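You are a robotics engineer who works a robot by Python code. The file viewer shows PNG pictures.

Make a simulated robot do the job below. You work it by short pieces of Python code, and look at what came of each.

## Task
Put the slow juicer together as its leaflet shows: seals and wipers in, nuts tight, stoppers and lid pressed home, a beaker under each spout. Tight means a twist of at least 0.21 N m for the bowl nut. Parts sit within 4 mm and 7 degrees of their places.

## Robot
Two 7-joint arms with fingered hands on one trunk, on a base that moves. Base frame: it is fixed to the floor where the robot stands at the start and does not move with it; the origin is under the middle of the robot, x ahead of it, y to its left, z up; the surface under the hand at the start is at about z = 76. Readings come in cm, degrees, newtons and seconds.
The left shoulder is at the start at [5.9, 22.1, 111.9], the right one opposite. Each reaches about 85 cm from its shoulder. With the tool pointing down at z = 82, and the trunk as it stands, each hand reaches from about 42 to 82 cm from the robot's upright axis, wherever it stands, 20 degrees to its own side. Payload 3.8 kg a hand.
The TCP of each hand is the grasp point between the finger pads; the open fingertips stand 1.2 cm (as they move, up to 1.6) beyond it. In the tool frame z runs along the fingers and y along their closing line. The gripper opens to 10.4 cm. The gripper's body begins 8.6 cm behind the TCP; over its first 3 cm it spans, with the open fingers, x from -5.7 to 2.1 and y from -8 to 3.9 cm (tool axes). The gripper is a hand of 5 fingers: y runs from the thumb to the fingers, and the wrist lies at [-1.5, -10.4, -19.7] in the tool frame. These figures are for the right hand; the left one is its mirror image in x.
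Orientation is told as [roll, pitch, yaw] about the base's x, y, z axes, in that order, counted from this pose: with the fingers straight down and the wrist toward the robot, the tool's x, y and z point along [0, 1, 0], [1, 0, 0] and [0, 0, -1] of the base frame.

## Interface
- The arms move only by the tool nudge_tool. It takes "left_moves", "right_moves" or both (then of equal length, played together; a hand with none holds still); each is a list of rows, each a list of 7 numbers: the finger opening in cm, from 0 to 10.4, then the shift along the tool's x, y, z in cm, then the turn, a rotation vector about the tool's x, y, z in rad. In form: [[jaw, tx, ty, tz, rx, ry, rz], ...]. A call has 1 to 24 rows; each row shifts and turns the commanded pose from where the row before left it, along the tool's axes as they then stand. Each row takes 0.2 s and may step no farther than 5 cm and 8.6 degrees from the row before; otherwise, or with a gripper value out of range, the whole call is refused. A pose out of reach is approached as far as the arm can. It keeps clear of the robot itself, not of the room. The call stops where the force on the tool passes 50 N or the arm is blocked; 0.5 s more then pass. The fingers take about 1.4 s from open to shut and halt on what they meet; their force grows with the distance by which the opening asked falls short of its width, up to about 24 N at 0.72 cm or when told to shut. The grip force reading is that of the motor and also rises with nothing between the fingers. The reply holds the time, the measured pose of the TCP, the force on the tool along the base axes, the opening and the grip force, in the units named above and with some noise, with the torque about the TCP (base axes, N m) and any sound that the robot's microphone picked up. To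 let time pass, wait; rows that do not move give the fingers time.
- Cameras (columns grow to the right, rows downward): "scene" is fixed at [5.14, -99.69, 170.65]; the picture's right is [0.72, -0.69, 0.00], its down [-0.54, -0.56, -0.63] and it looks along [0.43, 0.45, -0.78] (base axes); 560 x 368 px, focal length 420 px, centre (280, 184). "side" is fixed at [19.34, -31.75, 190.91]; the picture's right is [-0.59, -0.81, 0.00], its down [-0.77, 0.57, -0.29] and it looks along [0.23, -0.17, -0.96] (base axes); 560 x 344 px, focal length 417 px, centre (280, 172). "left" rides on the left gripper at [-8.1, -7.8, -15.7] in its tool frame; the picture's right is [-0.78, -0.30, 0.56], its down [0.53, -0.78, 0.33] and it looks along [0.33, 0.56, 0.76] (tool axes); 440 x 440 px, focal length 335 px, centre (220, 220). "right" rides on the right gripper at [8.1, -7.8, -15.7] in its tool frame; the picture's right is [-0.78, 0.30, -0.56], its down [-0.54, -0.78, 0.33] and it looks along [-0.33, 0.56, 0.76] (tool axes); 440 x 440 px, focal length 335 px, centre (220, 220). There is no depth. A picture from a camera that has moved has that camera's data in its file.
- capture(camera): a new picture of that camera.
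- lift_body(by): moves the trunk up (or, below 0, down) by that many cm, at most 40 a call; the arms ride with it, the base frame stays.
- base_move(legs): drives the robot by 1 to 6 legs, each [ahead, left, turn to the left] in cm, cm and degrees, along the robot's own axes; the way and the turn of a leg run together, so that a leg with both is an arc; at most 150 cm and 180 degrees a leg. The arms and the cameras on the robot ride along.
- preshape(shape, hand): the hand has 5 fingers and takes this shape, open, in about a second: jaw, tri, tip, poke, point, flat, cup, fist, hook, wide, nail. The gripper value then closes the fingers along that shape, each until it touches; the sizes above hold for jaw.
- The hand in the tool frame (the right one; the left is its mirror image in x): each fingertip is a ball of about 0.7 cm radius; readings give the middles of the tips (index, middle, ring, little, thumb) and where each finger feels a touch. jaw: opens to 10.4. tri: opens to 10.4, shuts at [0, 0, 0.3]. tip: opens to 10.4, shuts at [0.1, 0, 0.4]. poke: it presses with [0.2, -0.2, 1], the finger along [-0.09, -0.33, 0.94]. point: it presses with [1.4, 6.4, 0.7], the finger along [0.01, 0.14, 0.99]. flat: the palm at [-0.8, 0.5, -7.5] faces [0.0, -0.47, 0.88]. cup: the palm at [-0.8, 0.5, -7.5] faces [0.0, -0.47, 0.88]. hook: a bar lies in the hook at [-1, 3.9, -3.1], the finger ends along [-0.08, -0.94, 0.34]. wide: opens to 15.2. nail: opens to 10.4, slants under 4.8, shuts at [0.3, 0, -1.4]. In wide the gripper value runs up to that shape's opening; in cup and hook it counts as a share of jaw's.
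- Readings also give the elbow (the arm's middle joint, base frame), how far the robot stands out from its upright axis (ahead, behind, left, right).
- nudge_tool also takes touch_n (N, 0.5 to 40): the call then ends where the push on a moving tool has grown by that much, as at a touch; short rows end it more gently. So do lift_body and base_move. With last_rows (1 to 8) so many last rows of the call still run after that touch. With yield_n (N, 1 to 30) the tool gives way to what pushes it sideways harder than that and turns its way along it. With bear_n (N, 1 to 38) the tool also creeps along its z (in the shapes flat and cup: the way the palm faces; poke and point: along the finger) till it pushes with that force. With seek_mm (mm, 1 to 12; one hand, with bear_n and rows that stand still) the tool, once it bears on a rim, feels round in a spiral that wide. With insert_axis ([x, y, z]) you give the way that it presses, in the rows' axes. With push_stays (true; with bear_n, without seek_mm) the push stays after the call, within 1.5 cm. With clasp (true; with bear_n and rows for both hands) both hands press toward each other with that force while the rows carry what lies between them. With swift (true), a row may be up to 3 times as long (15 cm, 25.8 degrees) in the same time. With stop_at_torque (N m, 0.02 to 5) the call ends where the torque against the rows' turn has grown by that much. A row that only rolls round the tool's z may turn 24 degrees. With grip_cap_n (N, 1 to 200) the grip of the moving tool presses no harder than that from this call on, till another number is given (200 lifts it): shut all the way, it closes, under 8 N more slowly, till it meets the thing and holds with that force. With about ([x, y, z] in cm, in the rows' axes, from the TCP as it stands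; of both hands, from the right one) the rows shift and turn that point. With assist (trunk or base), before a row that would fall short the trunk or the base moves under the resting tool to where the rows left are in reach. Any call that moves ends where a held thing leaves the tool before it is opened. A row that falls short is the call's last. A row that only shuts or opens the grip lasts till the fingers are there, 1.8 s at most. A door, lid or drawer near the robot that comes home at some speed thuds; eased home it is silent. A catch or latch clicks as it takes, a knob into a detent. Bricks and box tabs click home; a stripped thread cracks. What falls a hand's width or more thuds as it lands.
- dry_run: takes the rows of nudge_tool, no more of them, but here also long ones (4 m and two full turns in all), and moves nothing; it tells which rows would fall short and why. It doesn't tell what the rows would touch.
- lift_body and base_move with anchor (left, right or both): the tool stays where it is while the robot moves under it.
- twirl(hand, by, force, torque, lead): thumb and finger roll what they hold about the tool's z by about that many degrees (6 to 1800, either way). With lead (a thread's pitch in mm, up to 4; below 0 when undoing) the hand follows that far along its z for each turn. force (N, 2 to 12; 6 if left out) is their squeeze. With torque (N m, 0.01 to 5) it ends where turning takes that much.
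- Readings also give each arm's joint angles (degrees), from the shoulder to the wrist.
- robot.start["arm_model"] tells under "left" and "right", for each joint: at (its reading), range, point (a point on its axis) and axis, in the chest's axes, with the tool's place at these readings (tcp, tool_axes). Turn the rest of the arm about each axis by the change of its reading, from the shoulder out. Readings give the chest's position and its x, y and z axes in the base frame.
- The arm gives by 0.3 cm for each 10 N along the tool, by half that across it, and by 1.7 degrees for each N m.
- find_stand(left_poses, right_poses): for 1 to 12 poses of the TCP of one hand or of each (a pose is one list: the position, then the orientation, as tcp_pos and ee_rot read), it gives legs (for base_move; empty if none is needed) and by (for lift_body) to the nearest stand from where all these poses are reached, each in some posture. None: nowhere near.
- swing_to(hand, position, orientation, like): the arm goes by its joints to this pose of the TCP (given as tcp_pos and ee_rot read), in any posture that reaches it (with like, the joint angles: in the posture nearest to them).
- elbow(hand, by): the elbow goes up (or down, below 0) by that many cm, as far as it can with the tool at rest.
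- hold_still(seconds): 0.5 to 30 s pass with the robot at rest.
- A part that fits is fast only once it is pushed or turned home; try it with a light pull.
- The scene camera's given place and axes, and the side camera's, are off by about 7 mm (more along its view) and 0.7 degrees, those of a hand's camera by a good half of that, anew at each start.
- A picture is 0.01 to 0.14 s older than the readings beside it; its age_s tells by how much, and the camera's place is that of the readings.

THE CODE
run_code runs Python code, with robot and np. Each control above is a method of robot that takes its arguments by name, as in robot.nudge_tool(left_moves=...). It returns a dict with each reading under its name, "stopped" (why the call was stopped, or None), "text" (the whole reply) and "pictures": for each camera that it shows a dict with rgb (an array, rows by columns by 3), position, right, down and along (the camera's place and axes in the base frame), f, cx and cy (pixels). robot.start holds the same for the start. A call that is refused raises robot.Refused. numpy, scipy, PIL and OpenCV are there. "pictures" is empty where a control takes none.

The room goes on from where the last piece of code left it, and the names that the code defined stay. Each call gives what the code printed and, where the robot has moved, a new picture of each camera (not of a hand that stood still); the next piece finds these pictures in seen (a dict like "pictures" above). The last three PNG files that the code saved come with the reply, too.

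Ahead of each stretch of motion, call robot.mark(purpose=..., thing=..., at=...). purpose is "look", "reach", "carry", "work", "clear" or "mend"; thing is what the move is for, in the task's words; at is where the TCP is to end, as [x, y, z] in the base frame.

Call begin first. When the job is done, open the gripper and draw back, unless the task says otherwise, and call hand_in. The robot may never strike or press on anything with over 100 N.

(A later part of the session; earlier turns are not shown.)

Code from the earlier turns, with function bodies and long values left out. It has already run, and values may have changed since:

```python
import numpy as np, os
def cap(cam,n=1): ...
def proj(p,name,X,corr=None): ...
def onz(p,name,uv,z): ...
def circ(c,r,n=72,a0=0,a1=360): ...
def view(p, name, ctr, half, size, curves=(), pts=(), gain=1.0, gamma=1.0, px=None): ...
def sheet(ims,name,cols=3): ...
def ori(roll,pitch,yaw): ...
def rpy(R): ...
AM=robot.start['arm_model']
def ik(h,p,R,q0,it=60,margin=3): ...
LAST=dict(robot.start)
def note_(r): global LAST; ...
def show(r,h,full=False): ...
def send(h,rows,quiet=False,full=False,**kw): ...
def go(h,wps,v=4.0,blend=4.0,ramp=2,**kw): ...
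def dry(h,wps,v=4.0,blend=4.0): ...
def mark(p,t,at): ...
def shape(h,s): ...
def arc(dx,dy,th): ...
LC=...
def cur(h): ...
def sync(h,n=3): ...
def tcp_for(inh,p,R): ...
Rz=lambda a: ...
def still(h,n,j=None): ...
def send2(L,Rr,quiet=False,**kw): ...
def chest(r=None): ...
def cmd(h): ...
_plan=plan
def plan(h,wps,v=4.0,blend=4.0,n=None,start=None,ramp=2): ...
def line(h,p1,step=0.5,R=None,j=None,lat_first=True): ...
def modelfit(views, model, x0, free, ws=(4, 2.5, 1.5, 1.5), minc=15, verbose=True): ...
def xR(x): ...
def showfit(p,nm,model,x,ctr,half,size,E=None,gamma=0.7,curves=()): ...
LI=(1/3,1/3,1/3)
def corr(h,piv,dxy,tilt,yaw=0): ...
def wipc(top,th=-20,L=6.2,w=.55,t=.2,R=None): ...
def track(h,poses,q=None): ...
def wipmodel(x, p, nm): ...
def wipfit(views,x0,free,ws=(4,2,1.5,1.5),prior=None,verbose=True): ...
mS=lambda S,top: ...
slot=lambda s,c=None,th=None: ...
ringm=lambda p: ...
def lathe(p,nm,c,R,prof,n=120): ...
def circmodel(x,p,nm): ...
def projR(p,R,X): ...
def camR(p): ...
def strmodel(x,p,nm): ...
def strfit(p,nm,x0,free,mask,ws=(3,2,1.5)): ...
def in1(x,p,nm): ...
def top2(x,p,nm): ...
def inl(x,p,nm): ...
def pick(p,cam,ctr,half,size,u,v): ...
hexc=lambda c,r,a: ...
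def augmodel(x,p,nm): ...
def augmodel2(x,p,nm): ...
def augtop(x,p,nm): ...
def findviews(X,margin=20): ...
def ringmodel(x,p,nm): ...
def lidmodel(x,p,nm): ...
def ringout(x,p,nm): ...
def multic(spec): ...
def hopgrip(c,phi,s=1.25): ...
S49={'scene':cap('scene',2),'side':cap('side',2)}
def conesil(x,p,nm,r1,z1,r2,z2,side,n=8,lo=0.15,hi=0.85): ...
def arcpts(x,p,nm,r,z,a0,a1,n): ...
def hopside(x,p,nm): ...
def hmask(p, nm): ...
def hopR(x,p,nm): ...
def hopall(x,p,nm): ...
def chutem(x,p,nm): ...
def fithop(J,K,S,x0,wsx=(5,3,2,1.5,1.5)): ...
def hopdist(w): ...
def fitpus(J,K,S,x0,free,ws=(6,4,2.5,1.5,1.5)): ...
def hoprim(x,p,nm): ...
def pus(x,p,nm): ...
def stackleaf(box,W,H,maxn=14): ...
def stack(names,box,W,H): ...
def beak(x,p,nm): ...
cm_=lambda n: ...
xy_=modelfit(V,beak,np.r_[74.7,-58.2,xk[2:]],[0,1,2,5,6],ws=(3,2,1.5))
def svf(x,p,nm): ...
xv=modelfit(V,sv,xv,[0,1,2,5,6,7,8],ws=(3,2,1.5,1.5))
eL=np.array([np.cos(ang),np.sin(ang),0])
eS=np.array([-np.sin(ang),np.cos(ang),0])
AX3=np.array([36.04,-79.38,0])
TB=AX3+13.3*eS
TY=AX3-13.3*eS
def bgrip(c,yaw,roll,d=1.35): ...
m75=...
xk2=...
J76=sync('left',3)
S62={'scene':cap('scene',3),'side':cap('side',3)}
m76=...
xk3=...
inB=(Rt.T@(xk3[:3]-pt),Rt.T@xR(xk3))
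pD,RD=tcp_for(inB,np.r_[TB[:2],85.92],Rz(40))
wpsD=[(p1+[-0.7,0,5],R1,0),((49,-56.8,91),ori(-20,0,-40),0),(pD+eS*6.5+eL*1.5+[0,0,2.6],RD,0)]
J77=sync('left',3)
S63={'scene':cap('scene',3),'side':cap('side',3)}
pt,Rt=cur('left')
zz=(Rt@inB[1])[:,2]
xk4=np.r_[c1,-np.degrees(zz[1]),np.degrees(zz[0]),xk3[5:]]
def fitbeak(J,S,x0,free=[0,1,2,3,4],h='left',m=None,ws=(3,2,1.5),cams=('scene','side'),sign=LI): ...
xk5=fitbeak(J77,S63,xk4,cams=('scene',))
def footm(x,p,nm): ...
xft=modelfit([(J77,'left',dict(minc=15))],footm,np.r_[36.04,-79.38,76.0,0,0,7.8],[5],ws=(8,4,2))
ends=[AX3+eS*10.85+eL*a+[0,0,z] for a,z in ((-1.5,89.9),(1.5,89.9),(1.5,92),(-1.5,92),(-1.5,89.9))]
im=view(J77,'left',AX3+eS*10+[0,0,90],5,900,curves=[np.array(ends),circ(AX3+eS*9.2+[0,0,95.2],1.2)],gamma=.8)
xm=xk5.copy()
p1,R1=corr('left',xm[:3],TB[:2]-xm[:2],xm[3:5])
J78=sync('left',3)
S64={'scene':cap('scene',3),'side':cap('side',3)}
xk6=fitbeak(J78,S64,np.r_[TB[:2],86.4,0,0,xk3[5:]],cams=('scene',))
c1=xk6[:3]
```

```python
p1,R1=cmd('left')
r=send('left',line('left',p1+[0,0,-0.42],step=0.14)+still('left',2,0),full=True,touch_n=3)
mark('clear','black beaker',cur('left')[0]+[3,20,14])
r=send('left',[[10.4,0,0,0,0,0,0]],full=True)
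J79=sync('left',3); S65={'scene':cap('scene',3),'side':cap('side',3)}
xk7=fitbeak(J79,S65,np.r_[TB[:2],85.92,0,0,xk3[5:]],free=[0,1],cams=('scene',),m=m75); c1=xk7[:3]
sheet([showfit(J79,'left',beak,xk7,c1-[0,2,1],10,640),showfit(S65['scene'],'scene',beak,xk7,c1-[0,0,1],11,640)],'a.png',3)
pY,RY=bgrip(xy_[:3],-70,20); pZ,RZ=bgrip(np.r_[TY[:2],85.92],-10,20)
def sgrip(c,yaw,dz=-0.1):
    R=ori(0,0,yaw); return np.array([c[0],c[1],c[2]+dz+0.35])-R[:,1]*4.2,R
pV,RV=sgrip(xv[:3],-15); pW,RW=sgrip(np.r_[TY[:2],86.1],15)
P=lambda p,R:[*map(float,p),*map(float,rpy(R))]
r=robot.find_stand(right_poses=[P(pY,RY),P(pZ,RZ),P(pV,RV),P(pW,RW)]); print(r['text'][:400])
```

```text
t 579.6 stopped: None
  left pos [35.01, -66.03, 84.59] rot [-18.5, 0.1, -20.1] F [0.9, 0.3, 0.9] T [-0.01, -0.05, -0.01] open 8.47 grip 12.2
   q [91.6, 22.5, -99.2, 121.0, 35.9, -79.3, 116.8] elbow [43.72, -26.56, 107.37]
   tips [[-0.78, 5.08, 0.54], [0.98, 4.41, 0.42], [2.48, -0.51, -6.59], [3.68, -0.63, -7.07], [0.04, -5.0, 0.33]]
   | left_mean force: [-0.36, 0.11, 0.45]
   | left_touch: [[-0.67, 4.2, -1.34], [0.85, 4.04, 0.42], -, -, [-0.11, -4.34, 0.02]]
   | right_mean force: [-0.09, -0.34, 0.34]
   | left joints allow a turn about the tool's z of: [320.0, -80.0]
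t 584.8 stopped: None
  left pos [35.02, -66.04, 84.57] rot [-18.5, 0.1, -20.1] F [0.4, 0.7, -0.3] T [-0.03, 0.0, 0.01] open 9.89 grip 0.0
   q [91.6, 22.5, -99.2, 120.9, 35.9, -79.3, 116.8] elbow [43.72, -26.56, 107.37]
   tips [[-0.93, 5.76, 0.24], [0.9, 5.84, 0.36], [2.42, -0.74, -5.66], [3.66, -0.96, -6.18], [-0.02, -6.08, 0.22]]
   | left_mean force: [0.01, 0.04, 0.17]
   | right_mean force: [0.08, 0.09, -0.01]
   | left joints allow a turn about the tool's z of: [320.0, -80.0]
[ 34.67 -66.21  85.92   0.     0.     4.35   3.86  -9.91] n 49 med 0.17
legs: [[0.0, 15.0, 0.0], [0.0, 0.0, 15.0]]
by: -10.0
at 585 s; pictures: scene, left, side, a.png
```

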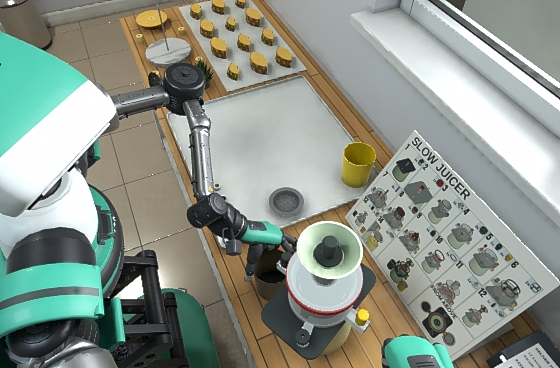

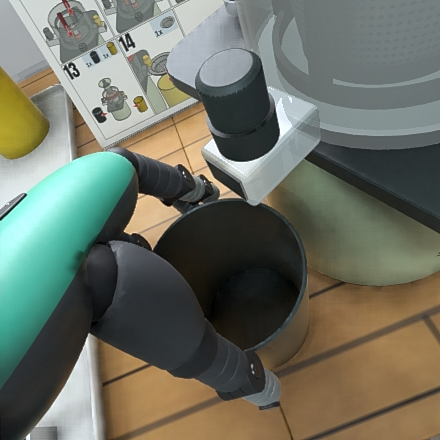

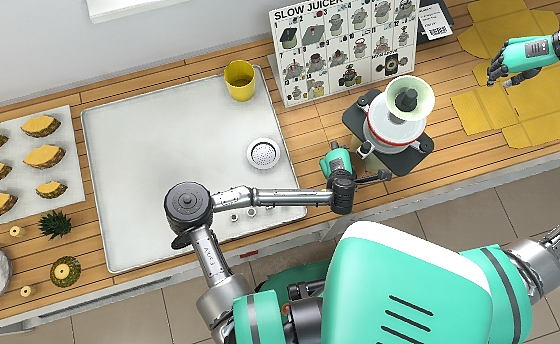

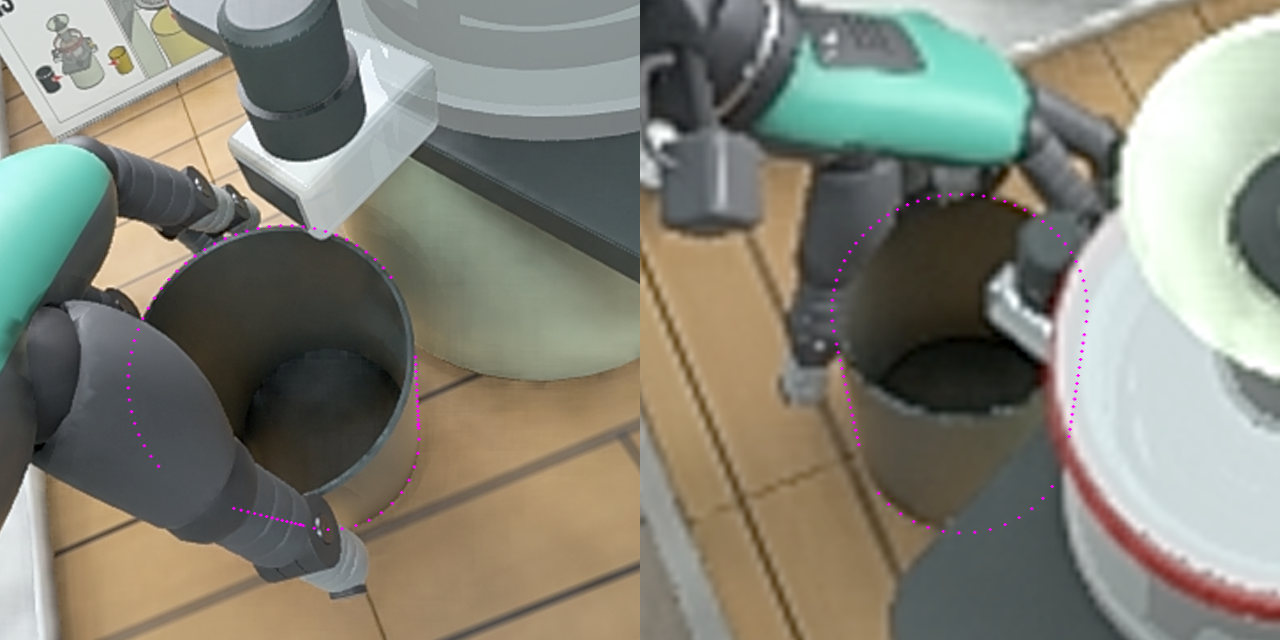

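```python
def chestB(b):
    c,Rc=chest(); b0=np.array(LAST['robot x, y, heading']); dR=Rz(b[2]-b0[2]); f=lambda p:np.r_[b[:2],0]+dR@(p-np.r_[b0[:2],0])
    return f(c),dR@Rc,f,dR
def trackB(h,poses,b,q):
    c,Rc,_,_=chestB(b); out=[]
    for p,R in poses:
        q,e,pt=ik(h,Rc.T@(p-c),Rc.T@R,q); out.append((p,q,e,c+pt@Rc.T))
    return out
print(np.array(AM['right']['range']).T)
def planY(b):
    c,Rc,f,dR=chestB(b)
    s0=(f(np.array([34,-93,117.])),dR@ori(0,0,0))
    w1=[((66,-62,108),ori(10,0,-45),10.4),(pY+[0,0,4.5],RY,10.4),(pY,RY,10.4)]
    w2=[(pY+[-1,0.5,6],RY,0),((63,-60,114),ori(20,0,-55),0),((50,-86,116),ori(20,0,-30),0),((39,-99,100),ori(20,0,-15),0),(pZ-eS*6.5+[0,0,2.6],RZ,0),(pZ,RZ,0)]
    w3=[(pZ-RZ[:,2]*6,RZ,8),((40,-97,112),ori(5,0,-15),5),((50,-75,117),ori(0,0,-15),4),((50,-52,100),RV,3),(pV,RV,3)]
    w4=[(pV+[0,0,15],RV,0),((50,-62,116),RV,0),((42,-90,116),RW,0),(pW-eS*5+[0,0,12],RW,0),(pW-eS*4+[0,0,2],RW,0),(pW,RW,0)]
    q=np.array(LAST['right_joint angles']); st=(*s0,5); res=[]
    q=trackB('right',[s0]*3,b,q)[-1][1]
    for w in (w1,w2,w3,w4):
        _plan('right',w,4,4,None,st,2); T=trackB('right',plan.poses,b,q); q=T[-1][1]; st=(np.array(w[-1][0],float),w[-1][1],5)
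        res.append((round(max(t[2] for t in T),2),round(max(np.linalg.norm(t[3][5]-t[3][1]) for t in T),1),round(min(np.linalg.norm(t[3][5]-t[3][1]) for t in T),1),np.round(q).astype(int).tolist()))
    sh=T[0][3][1]; print(b,'shoulder',np.round(sh,1),'D',round(np.hypot(*(sh[:2]-AX3[:2])),1),'n',round(b[0]*.941-b[1]*.338,1))
    for x in res: print('   ',x)
for b in ([8.3,-23.0,-20],[7.0,-23.1,-15],[9.5,-21,-20],[6.8,-26.8,-9]): planY(np.array(b))
```

```text
[[ -66.  -23. -147.    2. -164. -115. -172.]
 [ 170.  147.  147.  144.  164.  115.  172.]]
[  8.3 -23.  -20. ] shoulder [  6.2 -46.1 111.7] D 44.8 n 15.6
    (np.float64(0.0), np.float64(58.1), np.float64(47.4), [81, 11, -68, 53, 27, -74, 99])
    (np.float64(0.09), np.float64(62.3), np.float64(49.0), [36, 65, -7, 58, 96, -75, -33])
    (np.float64(0.0), np.float64(58.9), np.float64(33.5), [63, 50, -75, 121, 29, -73, 68])
    (np.float64(0.0), np.float64(59.5), np.float64(33.2), [24, 78, -8, 67, 108, -71, -61])
[  7.  -23.1 -15. ] shoulder [  6.9 -46.3 111.7] D 44.1 n 14.4
    (np.float64(0.0), np.float64(57.4), np.float64(47.5), [79, 18, -66, 57, 26, -76, 100])
    (np.float64(0.0), np.float64(62.0), np.float64(48.3), [21, 67, 8, 60, 97, -75, -33])
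    (np.float64(0.0), np.float64(58.5), np.float64(32.8), [61, 55, -74, 122, 29, -73, 70])
    (np.float64(0.0), np.float64(59.1), np.float64(32.5), [55, 94, -59, 69, 132, -60, -68])
[  9.5 -21.  -20. ] shoulder [  7.4 -44.1 111.7] D 45.5 n 16.0
    (np.float64(0.0), np.float64(57.1), np.float64(47.5), [80, 16, -68, 58, 27, -75, 98])
    (np.float64(1.6), np.float64(62.2), np.float64(48.7), [41, 63, -6, 51, 93, -79, -38])
    (np.float64(0.0), np.float64(60.2), np.float64(32.6), [61, 55, -73, 123, 29, -71, 66])
    (np.float64(0.0), np.float64(61.0), np.float64(32.3), [30, 75, -10, 61, 106, -75, -65])
[  6.8 -26.8  -9. ] shoulder [  9.1 -49.8 111.7] D 40.0 n 15.5
    (np.float64(0.0), np.float64(55.0), np.float64(46.5), [78, 26, -67, 67, 27, -81, 106])
    (np.float64(0.0), np.float64(57.9), np.float64(45.3), [94, 101, -101, 76, 136, -52, -38])
    (np.float64(0.0), np.float64(54.5), np.float64(30.3), [60, 58, -75, 127, 26, -77, 78])
    (np.float64(0.0), np.float64(55.0), np.float64(30.1), [99, 108, -99, 83, 124, -59, -61])
at 585 s; pictures: none, as the robot has not moved
```

```python
p1,R1=cmd('left')
wL=[(p1-R1[:,2]*4.5+eS*0.3,R1,10.4),(p1+eS*9+eL*4+[0,0,8],ori(-14,0,-22),8),((52,-41,97),ori(0,0,-25),4)]
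wR=[((29,-98,114),ori(0,0,30),2),((34,-93,117.5),ori(0,0,0),2)]
L=plan('left',wL,3.2,2.5); PL=list(plan.poses); Rr=plan('right',wR,3.2,4,n=len(L)); print(len(L))
for p,R in PL[:5]:
    w=[p+R@np.array(t) for t in LAST['left_fingertips']]; print(np.round(p,1),[(round(np.hypot(*(a[:2]-xk7[:2]))-5.05,1),round(a[2]-86.6,1)) for a in (w[0],w[1],w[4])])
r=robot.dry_run(left_moves=L,right_moves=Rr); print(r['text'].split('\n')[0])
if 'every row' in r['text']:
    mark('clear','black beaker',(52,-41,97))
    r=send2(L,Rr)
    S66={'scene':cap('scene',3),'side':cap('side',3)}
    V=[(J79,'left',dict(minc=10,sign=LI,mask=[m75]))]+[(S66[k],k,dict(minc=10,sign=LI,ws=.5)) for k in ('scene','side')]
    xk8=modelfit(V[1:],beak,xk7,[0,1],ws=(3,2,1.5))
    sheet([showfit(S66[k],k,beak,xk8,xk8[:3]-[0,2,1],11,640) for k in ('scene','side')],'a.png',2)
```

```text
14
[ 35.1 -65.8  85.2] [(np.float64(1.0), np.float64(-1.4)), (np.float64(1.2), np.float64(-2.1)), (np.float64(0.8), np.float64(-1.6))]
[ 35.3 -65.1  86.9] [(np.float64(0.9), np.float64(0.3)), (np.float64(1.3), np.float64(-0.4)), (np.float64(0.9), np.float64(0.1))]
[ 35.8 -63.5  89.1] [(np.float64(1.2), np.float64(2.5)), (np.float64(2.0), np.float64(1.8)), (np.float64(1.5), np.float64(2.3))]
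[ 36.7 -61.   90.4] [(np.float64(2.4), np.float64(3.8)), (np.float64(3.6), np.float64(3.2)), (np.float64(3.1), np.float64(3.6))]
[ 37.6 -58.5  91.6] [(np.float64(4.2), np.float64(5.0)), (np.float64(5.7), np.float64(4.5)), (np.float64(5.2), np.float64(4.8))]
every row is in reach
t 588.1 stopped: None
  left pos [52.04, -40.9, 97.06] rot [0.0, 0.0, -24.9] F [-0.8, -0.2, 0.8] T [-0.03, 0.01, 0.0] open 3.92 grip 0.0
   q [106.3, 72.5, -87.2, 131.3, 65.4, -76.2, 61.0] elbow [36.46, -3.05, 113.4]
  right pos [34.07, -92.99, 117.59] rot [0.1, 0.0, -0.1] F [0.0, -0.9, 0.9] T [0.0, -0.03, -0.03] open 1.87 grip 0.1
   q [110.7, 66.1, -60.0, 88.8, 94.0, -93.0, 1.2] elbow [-1.6, -92.06, 116.25]
   | left joints allow a turn about the tool's z of: [220.0, -120.0]
   | right joints allow a turn about the tool's z of: [130.0, -60.0]
[ 34.72 -66.14  85.92   0.     0.     4.35   3.86  -9.91] n 102 med 0.24
at 588 s; pictures: scene, right, left, side, a.png
```

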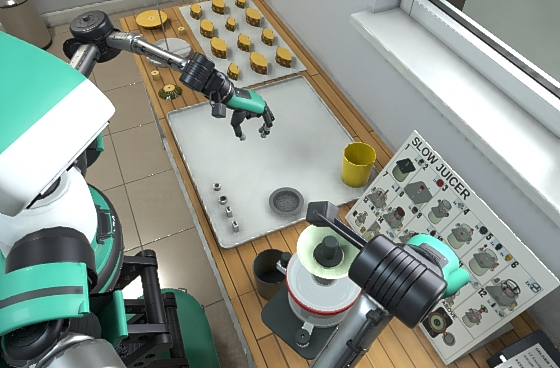

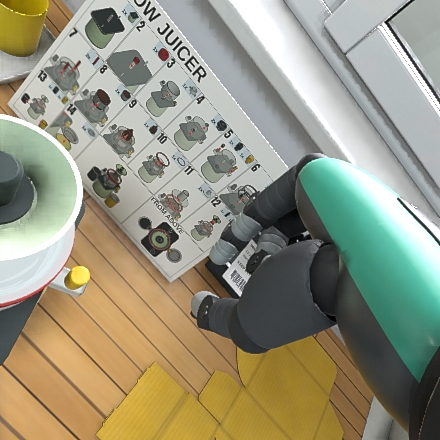

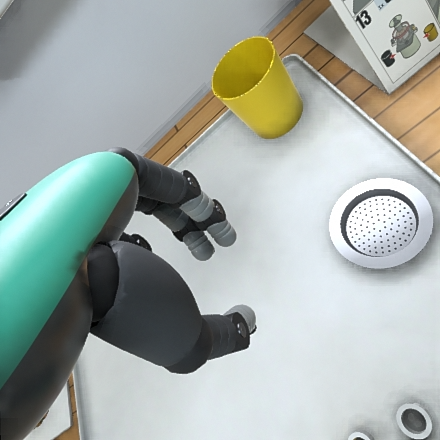

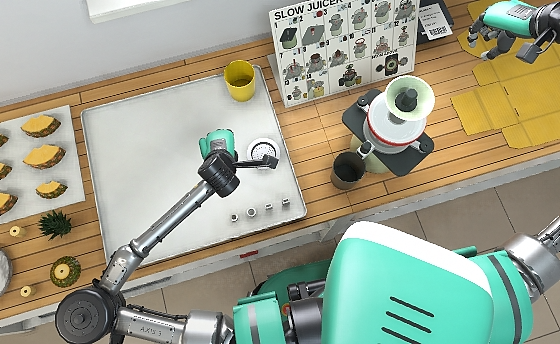

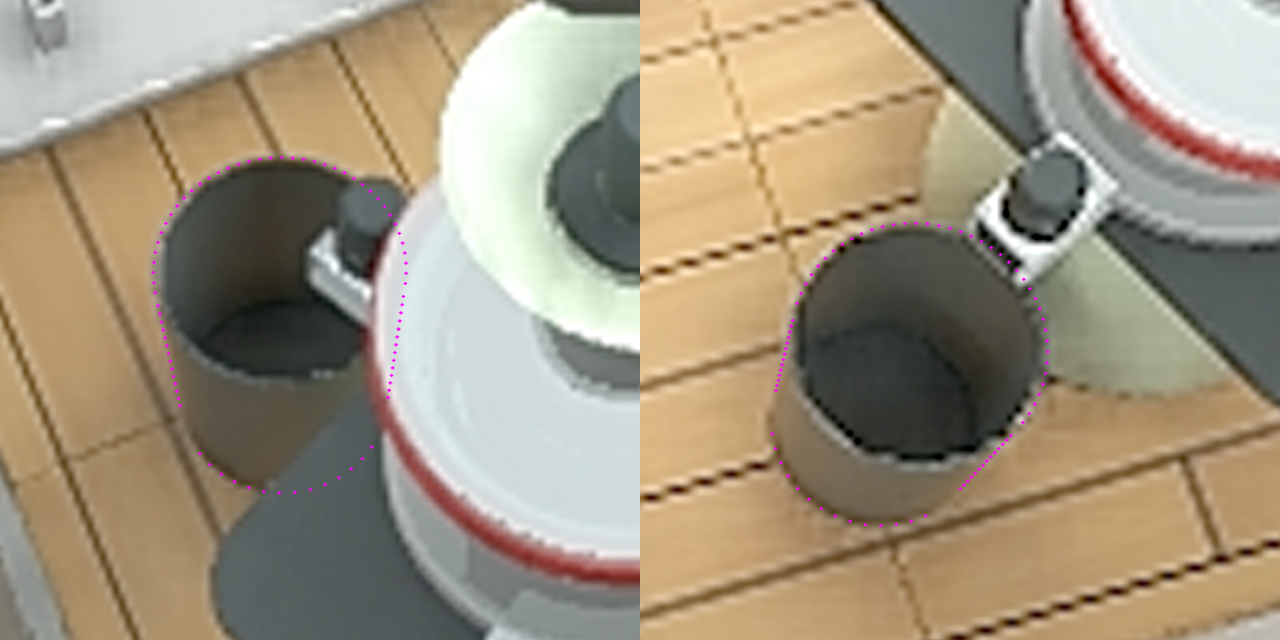

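```python
J80=sync('left',3)
bB=np.array([7.8,-23.6,-18.0]); c_,Rc_,f_,dR_=chestB(bB)
print('L tcp',np.round(f_(cur('left')[0]),1),'L elbow',np.round(f_(np.array(LAST['left_elbow'])),1),'R tcp',np.round(f_(cur('right')[0]),1),'R elbow',np.round(f_(np.array(LAST['right_elbow'])),1))
ps=S49['scene']; rod=onz(ps,'scene',(168,49),78); print('rod',np.round(rod,1),'crown',np.round(onz(ps,'scene',(204,84),77),1))
for z in (90,95,100,105): print(z,np.round(proj(ps,'scene',np.r_[rod[:2],z])))
b0=np.array(LAST['robot x, y, heading']); d=Rz(-b0[2])@np.r_[bB[:2]-b0[:2],0]; leg=arc(d[0],d[1],float(bB[2]-b0[2])); print(leg)
mark('reach','yellow beaker',pY)
shape('right','tri')
r=note_(robot.base_move(legs=[leg])); show(r,'both'); print(r['robot x, y, heading'])
```

```text
L tcp [ 59.  -18.6  97.1] L elbow [ 39.4  17.4 113.4] R tcp [ 46.6 -72.3 117.6] R elbow [ 11.1 -75.1 116.2]
rod [71.3 30.7 78. ] crown [69.   5.6 77. ]
90 [161.  19.]
95 [158.   6.]
100 [154.  -8.]
105 [151. -23.]
[0.626672838499172, 18.31528288522641, 6.100000000000001]
tri 9.37 [[0.8, 5.74, 0.31], [-1.07, 5.48, 0.33], [-2.4, -0.63, -5.47], [-3.56, -0.86, -6.18], [0.05, -5.81, 0.24]]
t 591.3 stopped: None
  left pos [59.1, -18.53, 96.95] rot [-0.2, 0.0, -18.9] F [0.9, 1.1, -0.3] T [-0.05, 0.01, -0.01] open 3.89 grip 0.1
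   q [106.2, 72.5, -87.3, 131.3, 65.3, -76.2, 61.0] elbow [39.7, 17.28, 113.53]
  right pos [46.64, -71.94, 117.63] rot [0.1, 0.1, 6.0] F [1.0, -0.9, 0.3] T [-0.05, 0.02, 0.04] open 9.6 grip 0.0
   q [110.7, 66.1, -59.9, 88.9, 94.0, -93.0, 1.2] elbow [11.04, -75.02, 116.1]
[7.56, -24.08, -18.4]
at 592 s; pictures: scene, right, left, side
```

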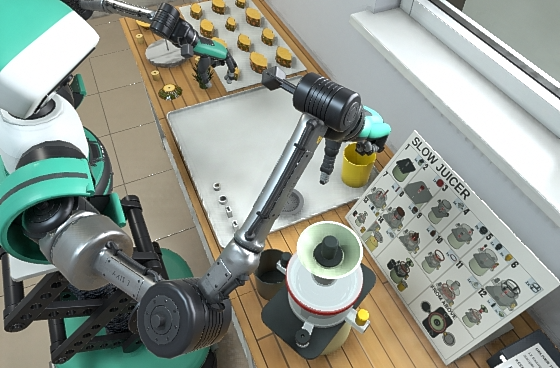

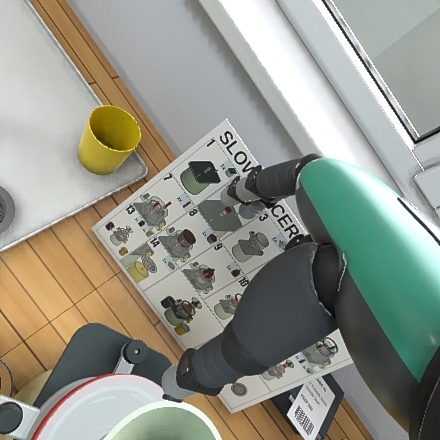

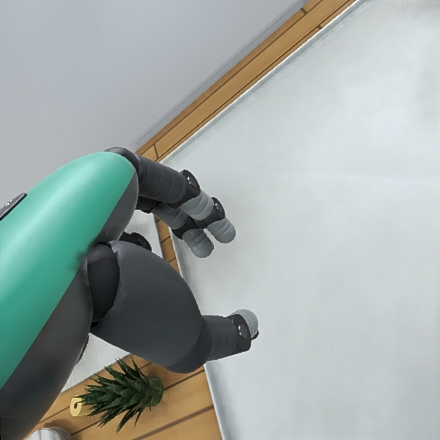

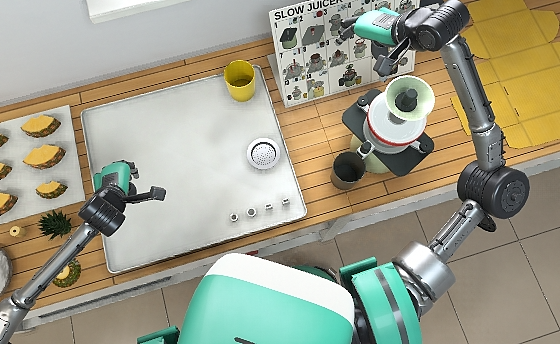

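```python
def leafdist(P):
    bl,br,tr,tl=LC; e1=(br-bl)/np.linalg.norm(br-bl); e2=(tl-bl)/np.linalg.norm(tl-bl); d=P-bl
    u=np.clip(d@e1,0,42); v=np.clip(d@e2,0,30); return np.linalg.norm(d-np.outer(u,e1)-np.outer(v,e2),axis=1)
def handpts(h,o=10.4):
    sx=1 if h=='right' else -1; t=o/2+0.7
    P=[(x,t+.7,1) for x in(-1.6,1.6)]+[(x,max(t+.7,5),-4) for x in(-1.9,1.9)]+[(x,4.2,-8) for x in(-5.8,-2,2.3)]+[(x,3.5,-3.5) for x in(-4.8,-2)]+[(0,-t-.7,1),(-1.5,-t-.7,-3),(1.5,-t-.7,-3),(2.3,-6,-8),(-2,-6,-8),(-5.8,-2,-12.9),(-5.8,2,-11),(2.3,2,-11),(2.3,-6,-12.9),(-5.5,-10.4,-19.7),(2.5,-10.4,-19.7),(-1.5,-6.4,-19.7)]
    P+=[(8.1+a,-7.8+b,-15.7+c) for a in(-2,2) for b in(-2,2) for c in(-2,2)]
    return np.array(P,float)*[sx,1,1]
def juidist(P):
    d=P-AX3; r=np.hypot(d[:,0],d[:,1]); z=P[:,2]; u=d@eL; v=d@eS
    cyl=lambda r,R,z0,z1:np.hypot(np.maximum(r-R,0),np.maximum(np.maximum(z0-z,z-z1),0))
    box=lambda a,b,z0,z1:np.sqrt(np.maximum(np.abs(u)-a,0)**2+np.maximum(np.abs(v)-b,0)**2+np.maximum(np.maximum(z0-z,z-z1),0)**2)
    rs=np.hypot(u,np.abs(v)-9.2)
    return np.min([cyl(r,7.6,76,88.5),cyl(r,7.1,89,99.1),cyl(r,3,99,106),cyl(r,5.5,106.5,108.6),cyl(r,1.4,108,110.7),box(11.65,7.24,88.6,89.9),box(1.5,10.8,89.9,92),cyl(rs,1.35,92,95.3),cyl(np.hypot(u-10,v),1.6,89,92.7),cyl(np.hypot(u+9.56,v+2.94),1.6,89,92.7)],0)
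def check(h,poses,o=10.4,extra=None):
    H=handpts(h,o); H=H if extra is None else np.vstack([H,extra])
    a=[(leafdist(p+H@R.T).min(),juidist(p+H@R.T).min()) for p,R in poses]; a=np.array(a); print('leaflet',np.round(a[:,0].min(),1),'@',a[:,0].argmin(),'juicer',np.round(a[:,1].min(),1),'@',a[:,1].argmin(),'of',len(a)); return a
pY,RY=bgrip(xy_[:3],-70,20,d=1.25)
w1=[((62,-59,112),ori(8,0,-40),10.4),((73.5,-57.5,97),RY,10.4),(pY+[0,0,4.5],RY,10.4)]
r=dry('right',w1+[(pY,RY,10.4)],v=4,blend=4)
_=plan('right',w1+[(pY,RY,10.4)],4,4); check('right',plan.poses)
rows=plan('right',w1,4,4); print(len(rows))
```

```text
16 rows: every row is in reach
leaflet 3.5 @ 15 juicer 8.4 @ 0 of 16
15
at 596 s; pictures: scene, side
```

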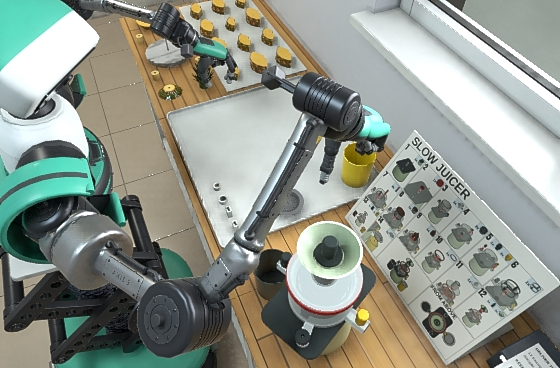

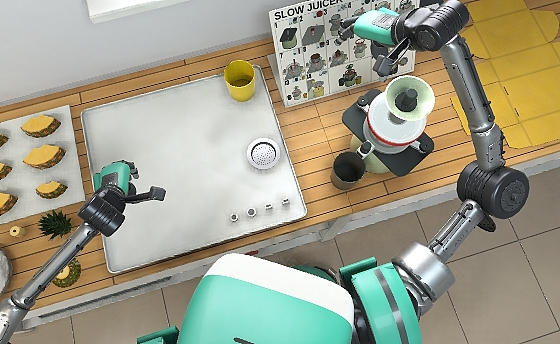

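```python
r=send('right',rows,full=True)
K63=sync('right',3); S67={'scene':cap('scene',3),'side':cap('side',3)}
sheet([showfit(K63,'right',beak,xy_,xy_[:3]-[0,0,3],9,640),showfit(S67['scene'],'scene',beak,xy_,xy_[:3]-[0,0,1],11,640),showfit(S67['side'],'side',beak,xy_,xy_[:3]-[0,0,1],11,640)],'a.png',3)
```

```text
t 602.1 stopped: None
  right pos [74.62, -58.3, 89.46] rot [19.9, 0.1, -70.0] F [0.0, -0.4, -0.2] T [-0.01, 0.0, -0.01] open 9.6 grip 0.1
   q [91.9, 16.6, -83.1, 57.1, 42.0, -75.0, 103.9] elbow [31.67, -60.9, 108.0]
   tips [[0.84, 5.92, 0.26], [-0.86, 5.98, 0.45], [-2.4, -0.63, -5.47], [-3.56, -0.86, -6.18], [0.02, -5.82, 0.03]]
   | right joints allow a turn about the tool's z of: [30.0, -70.0]
at 608 s; pictures: scene, right, side, a.png
```

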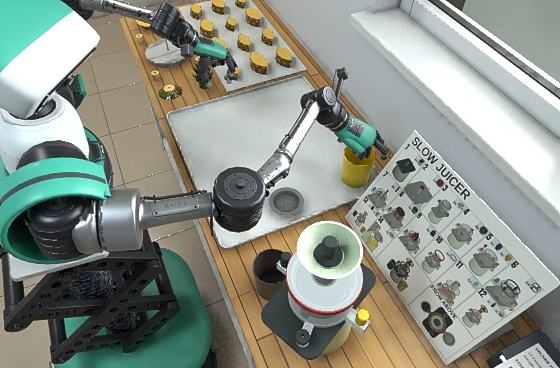

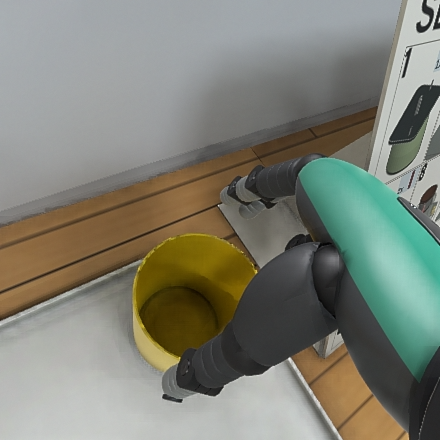

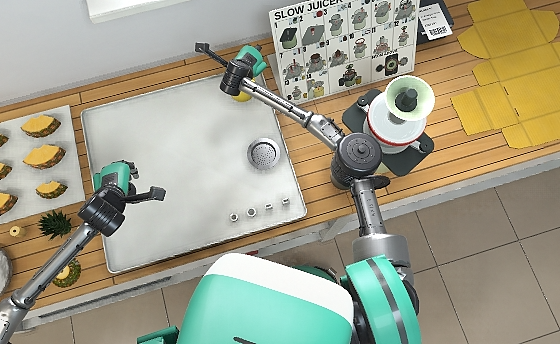

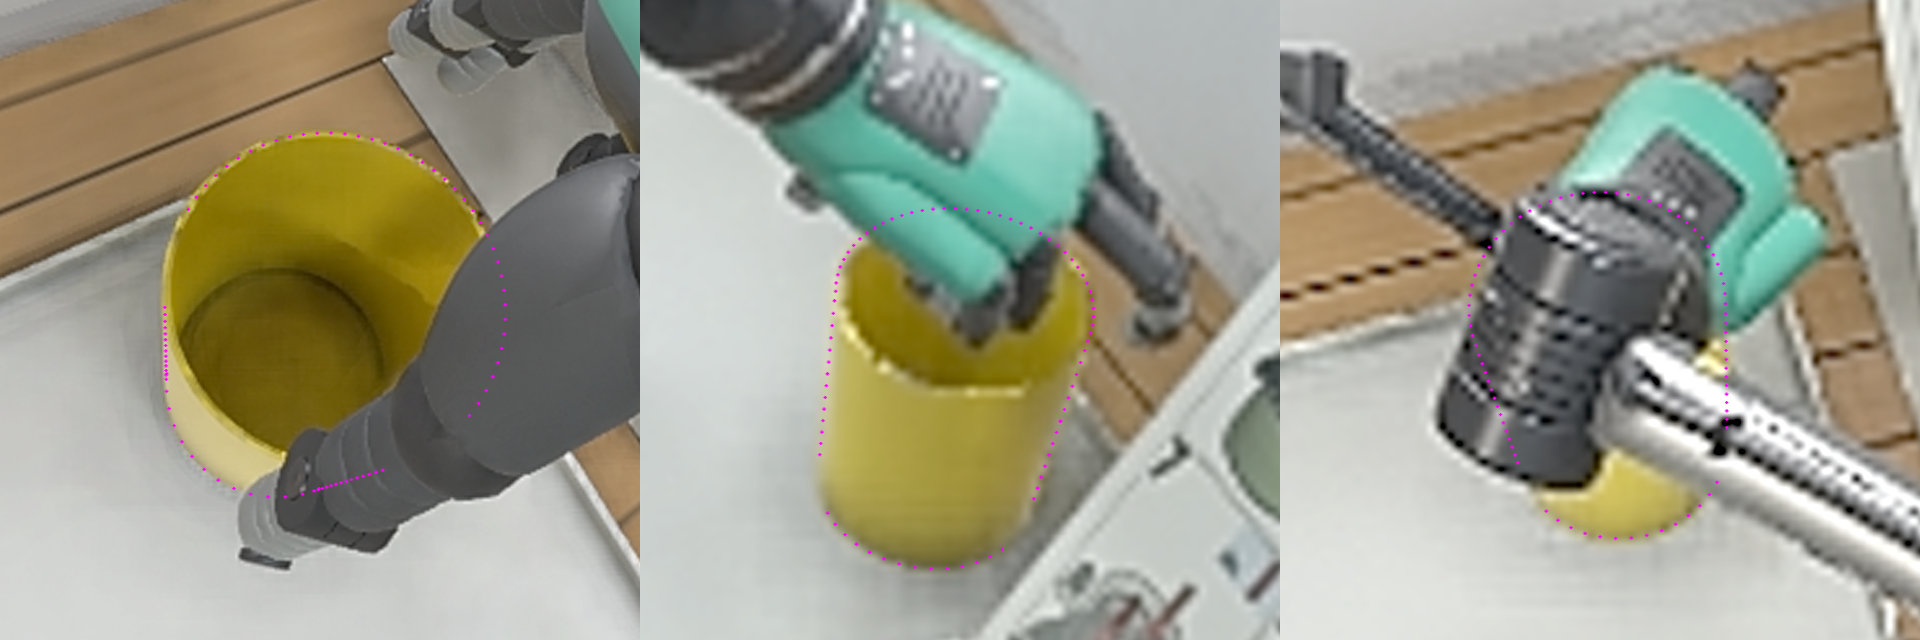

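```python
mir=lambda m:[(440-a,b) for a,b in m]
YS=(-.35,-.3,.65)
xy2=modelfit([(K63,'right',dict(minc=14,sign=YS,mask=[mir(m75)]))]+[(S49[k],k,dict(minc=14,sign=YS,ws=.5,wt=.5)) for k in('scene','side')],beak,np.r_[xy_[:5],4.35,3.86,-9.91],[0,1],ws=(3,2,1.5))
pt,Rt=cur('right'); pc,Rc_=cmd('right'); print(pt,pc)
pY,RY=bgrip(xy2[:3],-70,20,d=1.25); pY=pY-RY[:,1]*0.1
cl=[np.hypot(*((pY+RY@np.array(t))[:2]-xy2[:2]))-0.7-4.35 for t in LAST['right_fingertips']]; print(pY,np.round(cl,2))
if min(cl[0],cl[1],cl[4])>0.4:
    tg=pY+np.r_[(pc-pt)[:2]*0.5,0]
    r=go('right',[(tg+[0,0,2.8],RY,10.4),(tg,RY,10.4)],v=1.3,blend=1,full=True)
    r=send('right',still('right',5,0),grip_cap_n=12,full=True)
    K64=sync('right',3); S68={'scene':cap('scene',3),'side':cap('side',3)}
    sheet([showfit(K64,'right',beak,xy2,xy2[:3]-[0,0,3],9,640),showfit(S68['scene'],'scene',beak,xy2,xy2[:3]-[0,0,1],10,640)],'a.png',3)
```

```text
[ 74.78 -58.18  86.38   0.     0.     4.35   3.86  -9.91] n 108 med 0.12
[ 74.57 -58.36  89.48] [ 74.63 -58.3   89.59]
[ 74.66 -58.22  85.11] [ 0.92  0.98 -0.75  0.6   0.77]
t 613.4 stopped: None
  right pos [74.75, -58.26, 85.11] rot [19.8, 0.1, -70.0] F [0.8, -1.0, 0.3] T [0.01, 0.03, -0.04] open 9.6 grip 0.0
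   q [88.9, 14.8, -85.6, 53.7, 40.7, -70.7, 106.0] elbow [31.98, -60.15, 106.5]
   tips [[0.84, 5.92, 0.26], [-0.86, 5.98, 0.45], [-2.4, -0.63, -5.47], [-3.56, -0.86, -6.18], [0.02, -5.82, 0.03]]
   | right joints allow a turn about the tool's z of: [20.0, -70.0]
t 615.7 stopped: None
  right pos [74.76, -58.25, 85.08] rot [19.9, 0.1, -70.0] F [0.0, 0.0, -0.2] T [0.02, 0.01, 0.01] open 7.74 grip 11.9
   q [88.8, 14.7, -85.5, 53.6, 40.7, -70.6, 106.0] elbow [31.98, -60.15, 106.5]
   tips [[0.92, 4.78, 0.41], [-0.89, 4.75, 0.4], [-2.4, -0.65, -6.24], [-3.62, -0.8, -6.8], [0.07, -4.62, 0.31]]
   | left_mean force: [-0.02, -0.08, -0.05]
   | right_mean force: [0.06, -0.22, -0.08]
   | right_touch: [[0.81, 4.41, 0.34], [-0.93, 4.28, 0.31], -, -, [-0.01, -4.07, 0.08]]
   | right joints allow a turn about the tool's z of: [20.0, -70.0]
at 616 s; pictures: scene, right, side, a.png
```

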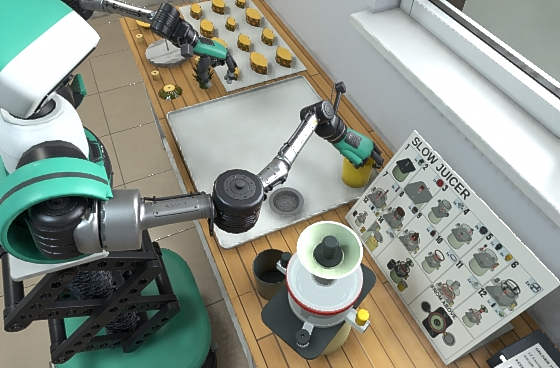

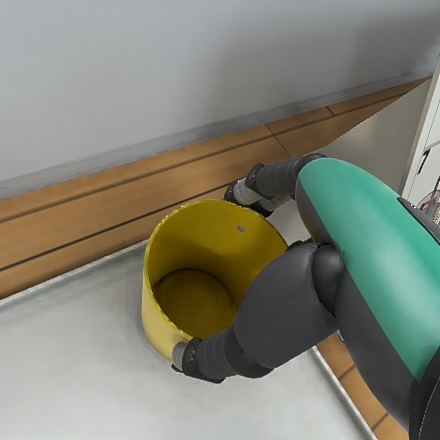

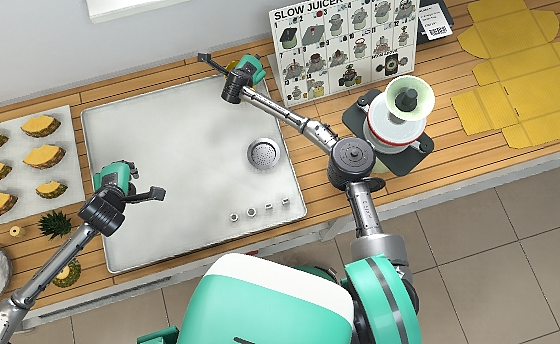

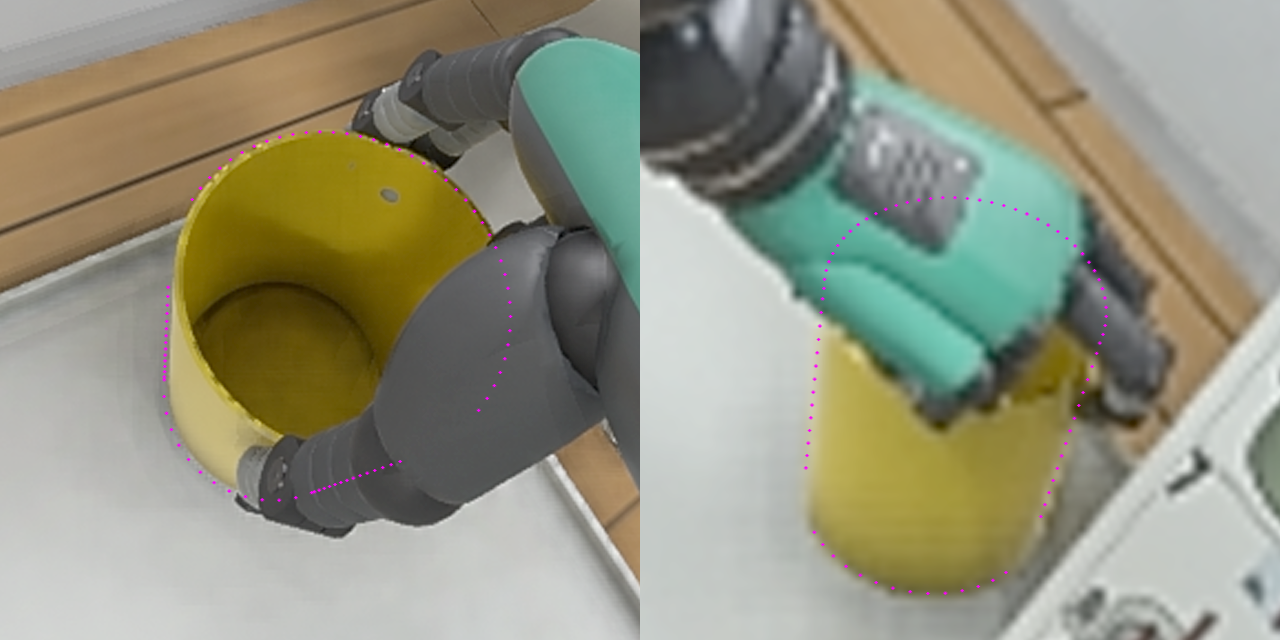

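```python
m64=[(440,150),(300,145),(250,165),(222,185),(225,203),(262,215),(285,240),(240,300),(225,330),(185,338),(170,345),(170,372),(220,386),(440,440)]
xy3=modelfit([(K64,'right',dict(minc=14,sign=YS,mask=[m64])),(S68['scene'],'scene',dict(minc=14,sign=YS,ws=.5,wt=.5))],beak,xy2,[0,1,3,4],ws=(3,2,1.5))
pt,Rt=cur('right'); inY=(Rt.T@(xy3[:3]-pt),Rt.T@xR(xy3)); print(inY[0])
pZ,RZ=tcp_for(inY,np.r_[TY[:2],85.92],Rz(60)); print(pZ,rpy(RZ))
BK=np.array([inY[0]+inY[1]@[r_*np.cos(a),r_*np.sin(a),z] for r_,z in((4.35,0),(4.1,-5),(3.86,-9.9)) for a in np.linspace(0,2*np.pi,12,endpoint=False)])
p1,R1=cmd('right')
pre,Rpre=tcp_for(inY,np.r_[(TY-eS*4.3-eL*1.0)[:2],87.6],Rz(48))
w2=[(p1+[-0.8,0.8,6],R1,0),((65,-56,108),ori(20,0,-62),0),((53,-78,118),ori(20,0,-42),0),((41,-95.5,117),ori(20,0,-28),0),(pre+[0,0,14],Rpre,0),(pre,Rpre,0)]
w2b=[(pZ-eS*1+[0,0,.5],RZ,0),(pZ,RZ,0)]
r=dry('right',w2+w2b,v=4,blend=5)
_=plan('right',w2+w2b,2,5); a=check('right',plan.poses,8.4,BK)
T=track('right',plan.poses); print('wrist dist',max(np.linalg.norm(t[3][5]-t[3][1]) for t in T),'err',max(t[2] for t in T))
print(np.round(a[::3].T,1))
rows=plan('right',w2,4.2,5); print(len(rows))
```

```text
[ 74.74 -58.34  86.38  -0.09  -0.07   4.35   3.86  -9.91] n 24 med 0.05
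[ 0.41  0.14 -1.2 ]
[ 37.08 -92.58  84.65] [19.75  0.26 -9.87]
31 rows: every row is in reach
leaflet 3.7 @ 0 juicer 1.4 @ 58 of 59
wrist dist 59.23679186247788 err 4.930559996441896e-14
[[ 3.7  5.   6.2  8.  10.4 11.1 11.8 13.8 15.7 17.5 18.8 20.1 21.2 20.9 19.3 17.6 15.2 12.3 11.  11.5]
 [21.6 22.6 22.9 22.4 21.3 19.5 17.5 14.7 10.8  7.2  4.7  4.3  6.1  7.4  5.1  3.2  3.   2.6  2.9  1.8]]
28
at 616 s; pictures: scene, side
```

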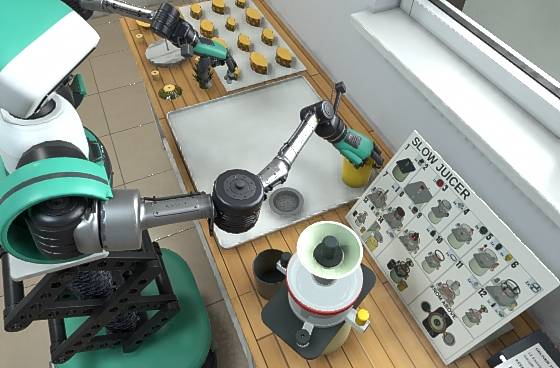

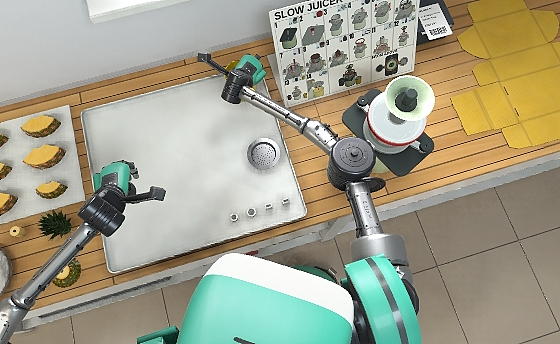

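```python
w2=[(p1+[-0.8,0.8,6],R1,0),((65,-56,108),ori(20,0,-62),0),((53,-78,118),ori(20,0,-42),0),((40,-96,117),ori(20,0,-27),0),(pre+[0,0,17],Rpre,0)]
rows=plan('right',w2,4.2,5,n=24); a=check('right',plan.poses,8.4,BK); print(max(np.linalg.norm(x[1:4]) for x in rows))
r=robot.dry_run(right_moves=rows); print(r['text'].split('\n')[0])
if 'every row' in r['text'] and a[:,1].min()>2.5:
    mark('carry','yellow beaker',pZ)
    r=send('right',rows,full=True)
    K65=sync('right',3); S69={'scene':cap('scene',3),'side':cap('side',3)}
    pt,Rt=cur('right'); c1=pt+Rt@inY[0]; zz=(Rt@inY[1])[:,2]; xy4=np.r_[c1,-np.degrees(zz[1]),np.degrees(zz[0]),xy3[5:]]
    sheet([showfit(K65,'right',beak,xy4,c1-[0,-2,3],10,640),showfit(S69['scene'],'scene',beak,xy4,c1-[0,0,3],11,640),showfit(S69['side'],'side',beak,xy4,c1-[0,0,3],11,640)],'a.png',3)
```

```text
leaflet 4.0 @ 0 juicer 3.4 @ 22 of 24
4.084832950489946
every row is in reach
t 621.0 stopped: None
  right pos [36.35, -97.09, 103.45] rot [19.6, 0.3, -22.2] F [-0.8, -1.3, -0.7] T [0.02, -0.01, 0.02] open 7.73 grip 11.9
   q [93.1, 81.7, -60.9, 56.3, 106.1, -79.2, -15.3] elbow [4.02, -75.98, 112.45]
   tips [[0.96, 4.73, 0.44], [-0.89, 4.75, 0.4], [-2.52, -0.48, -6.59], [-3.66, -0.52, -7.03], [0.07, -4.62, 0.31]]
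   | right_touch: [[0.86, 4.4, 0.18], [-0.88, 4.25, 0.42], -, -, [-0.03, -4.1, -0.05]]
   | right joints allow a turn about the tool's z of: [120.0, -20.0]
at 621 s; pictures: scene, right, side, a.png
```

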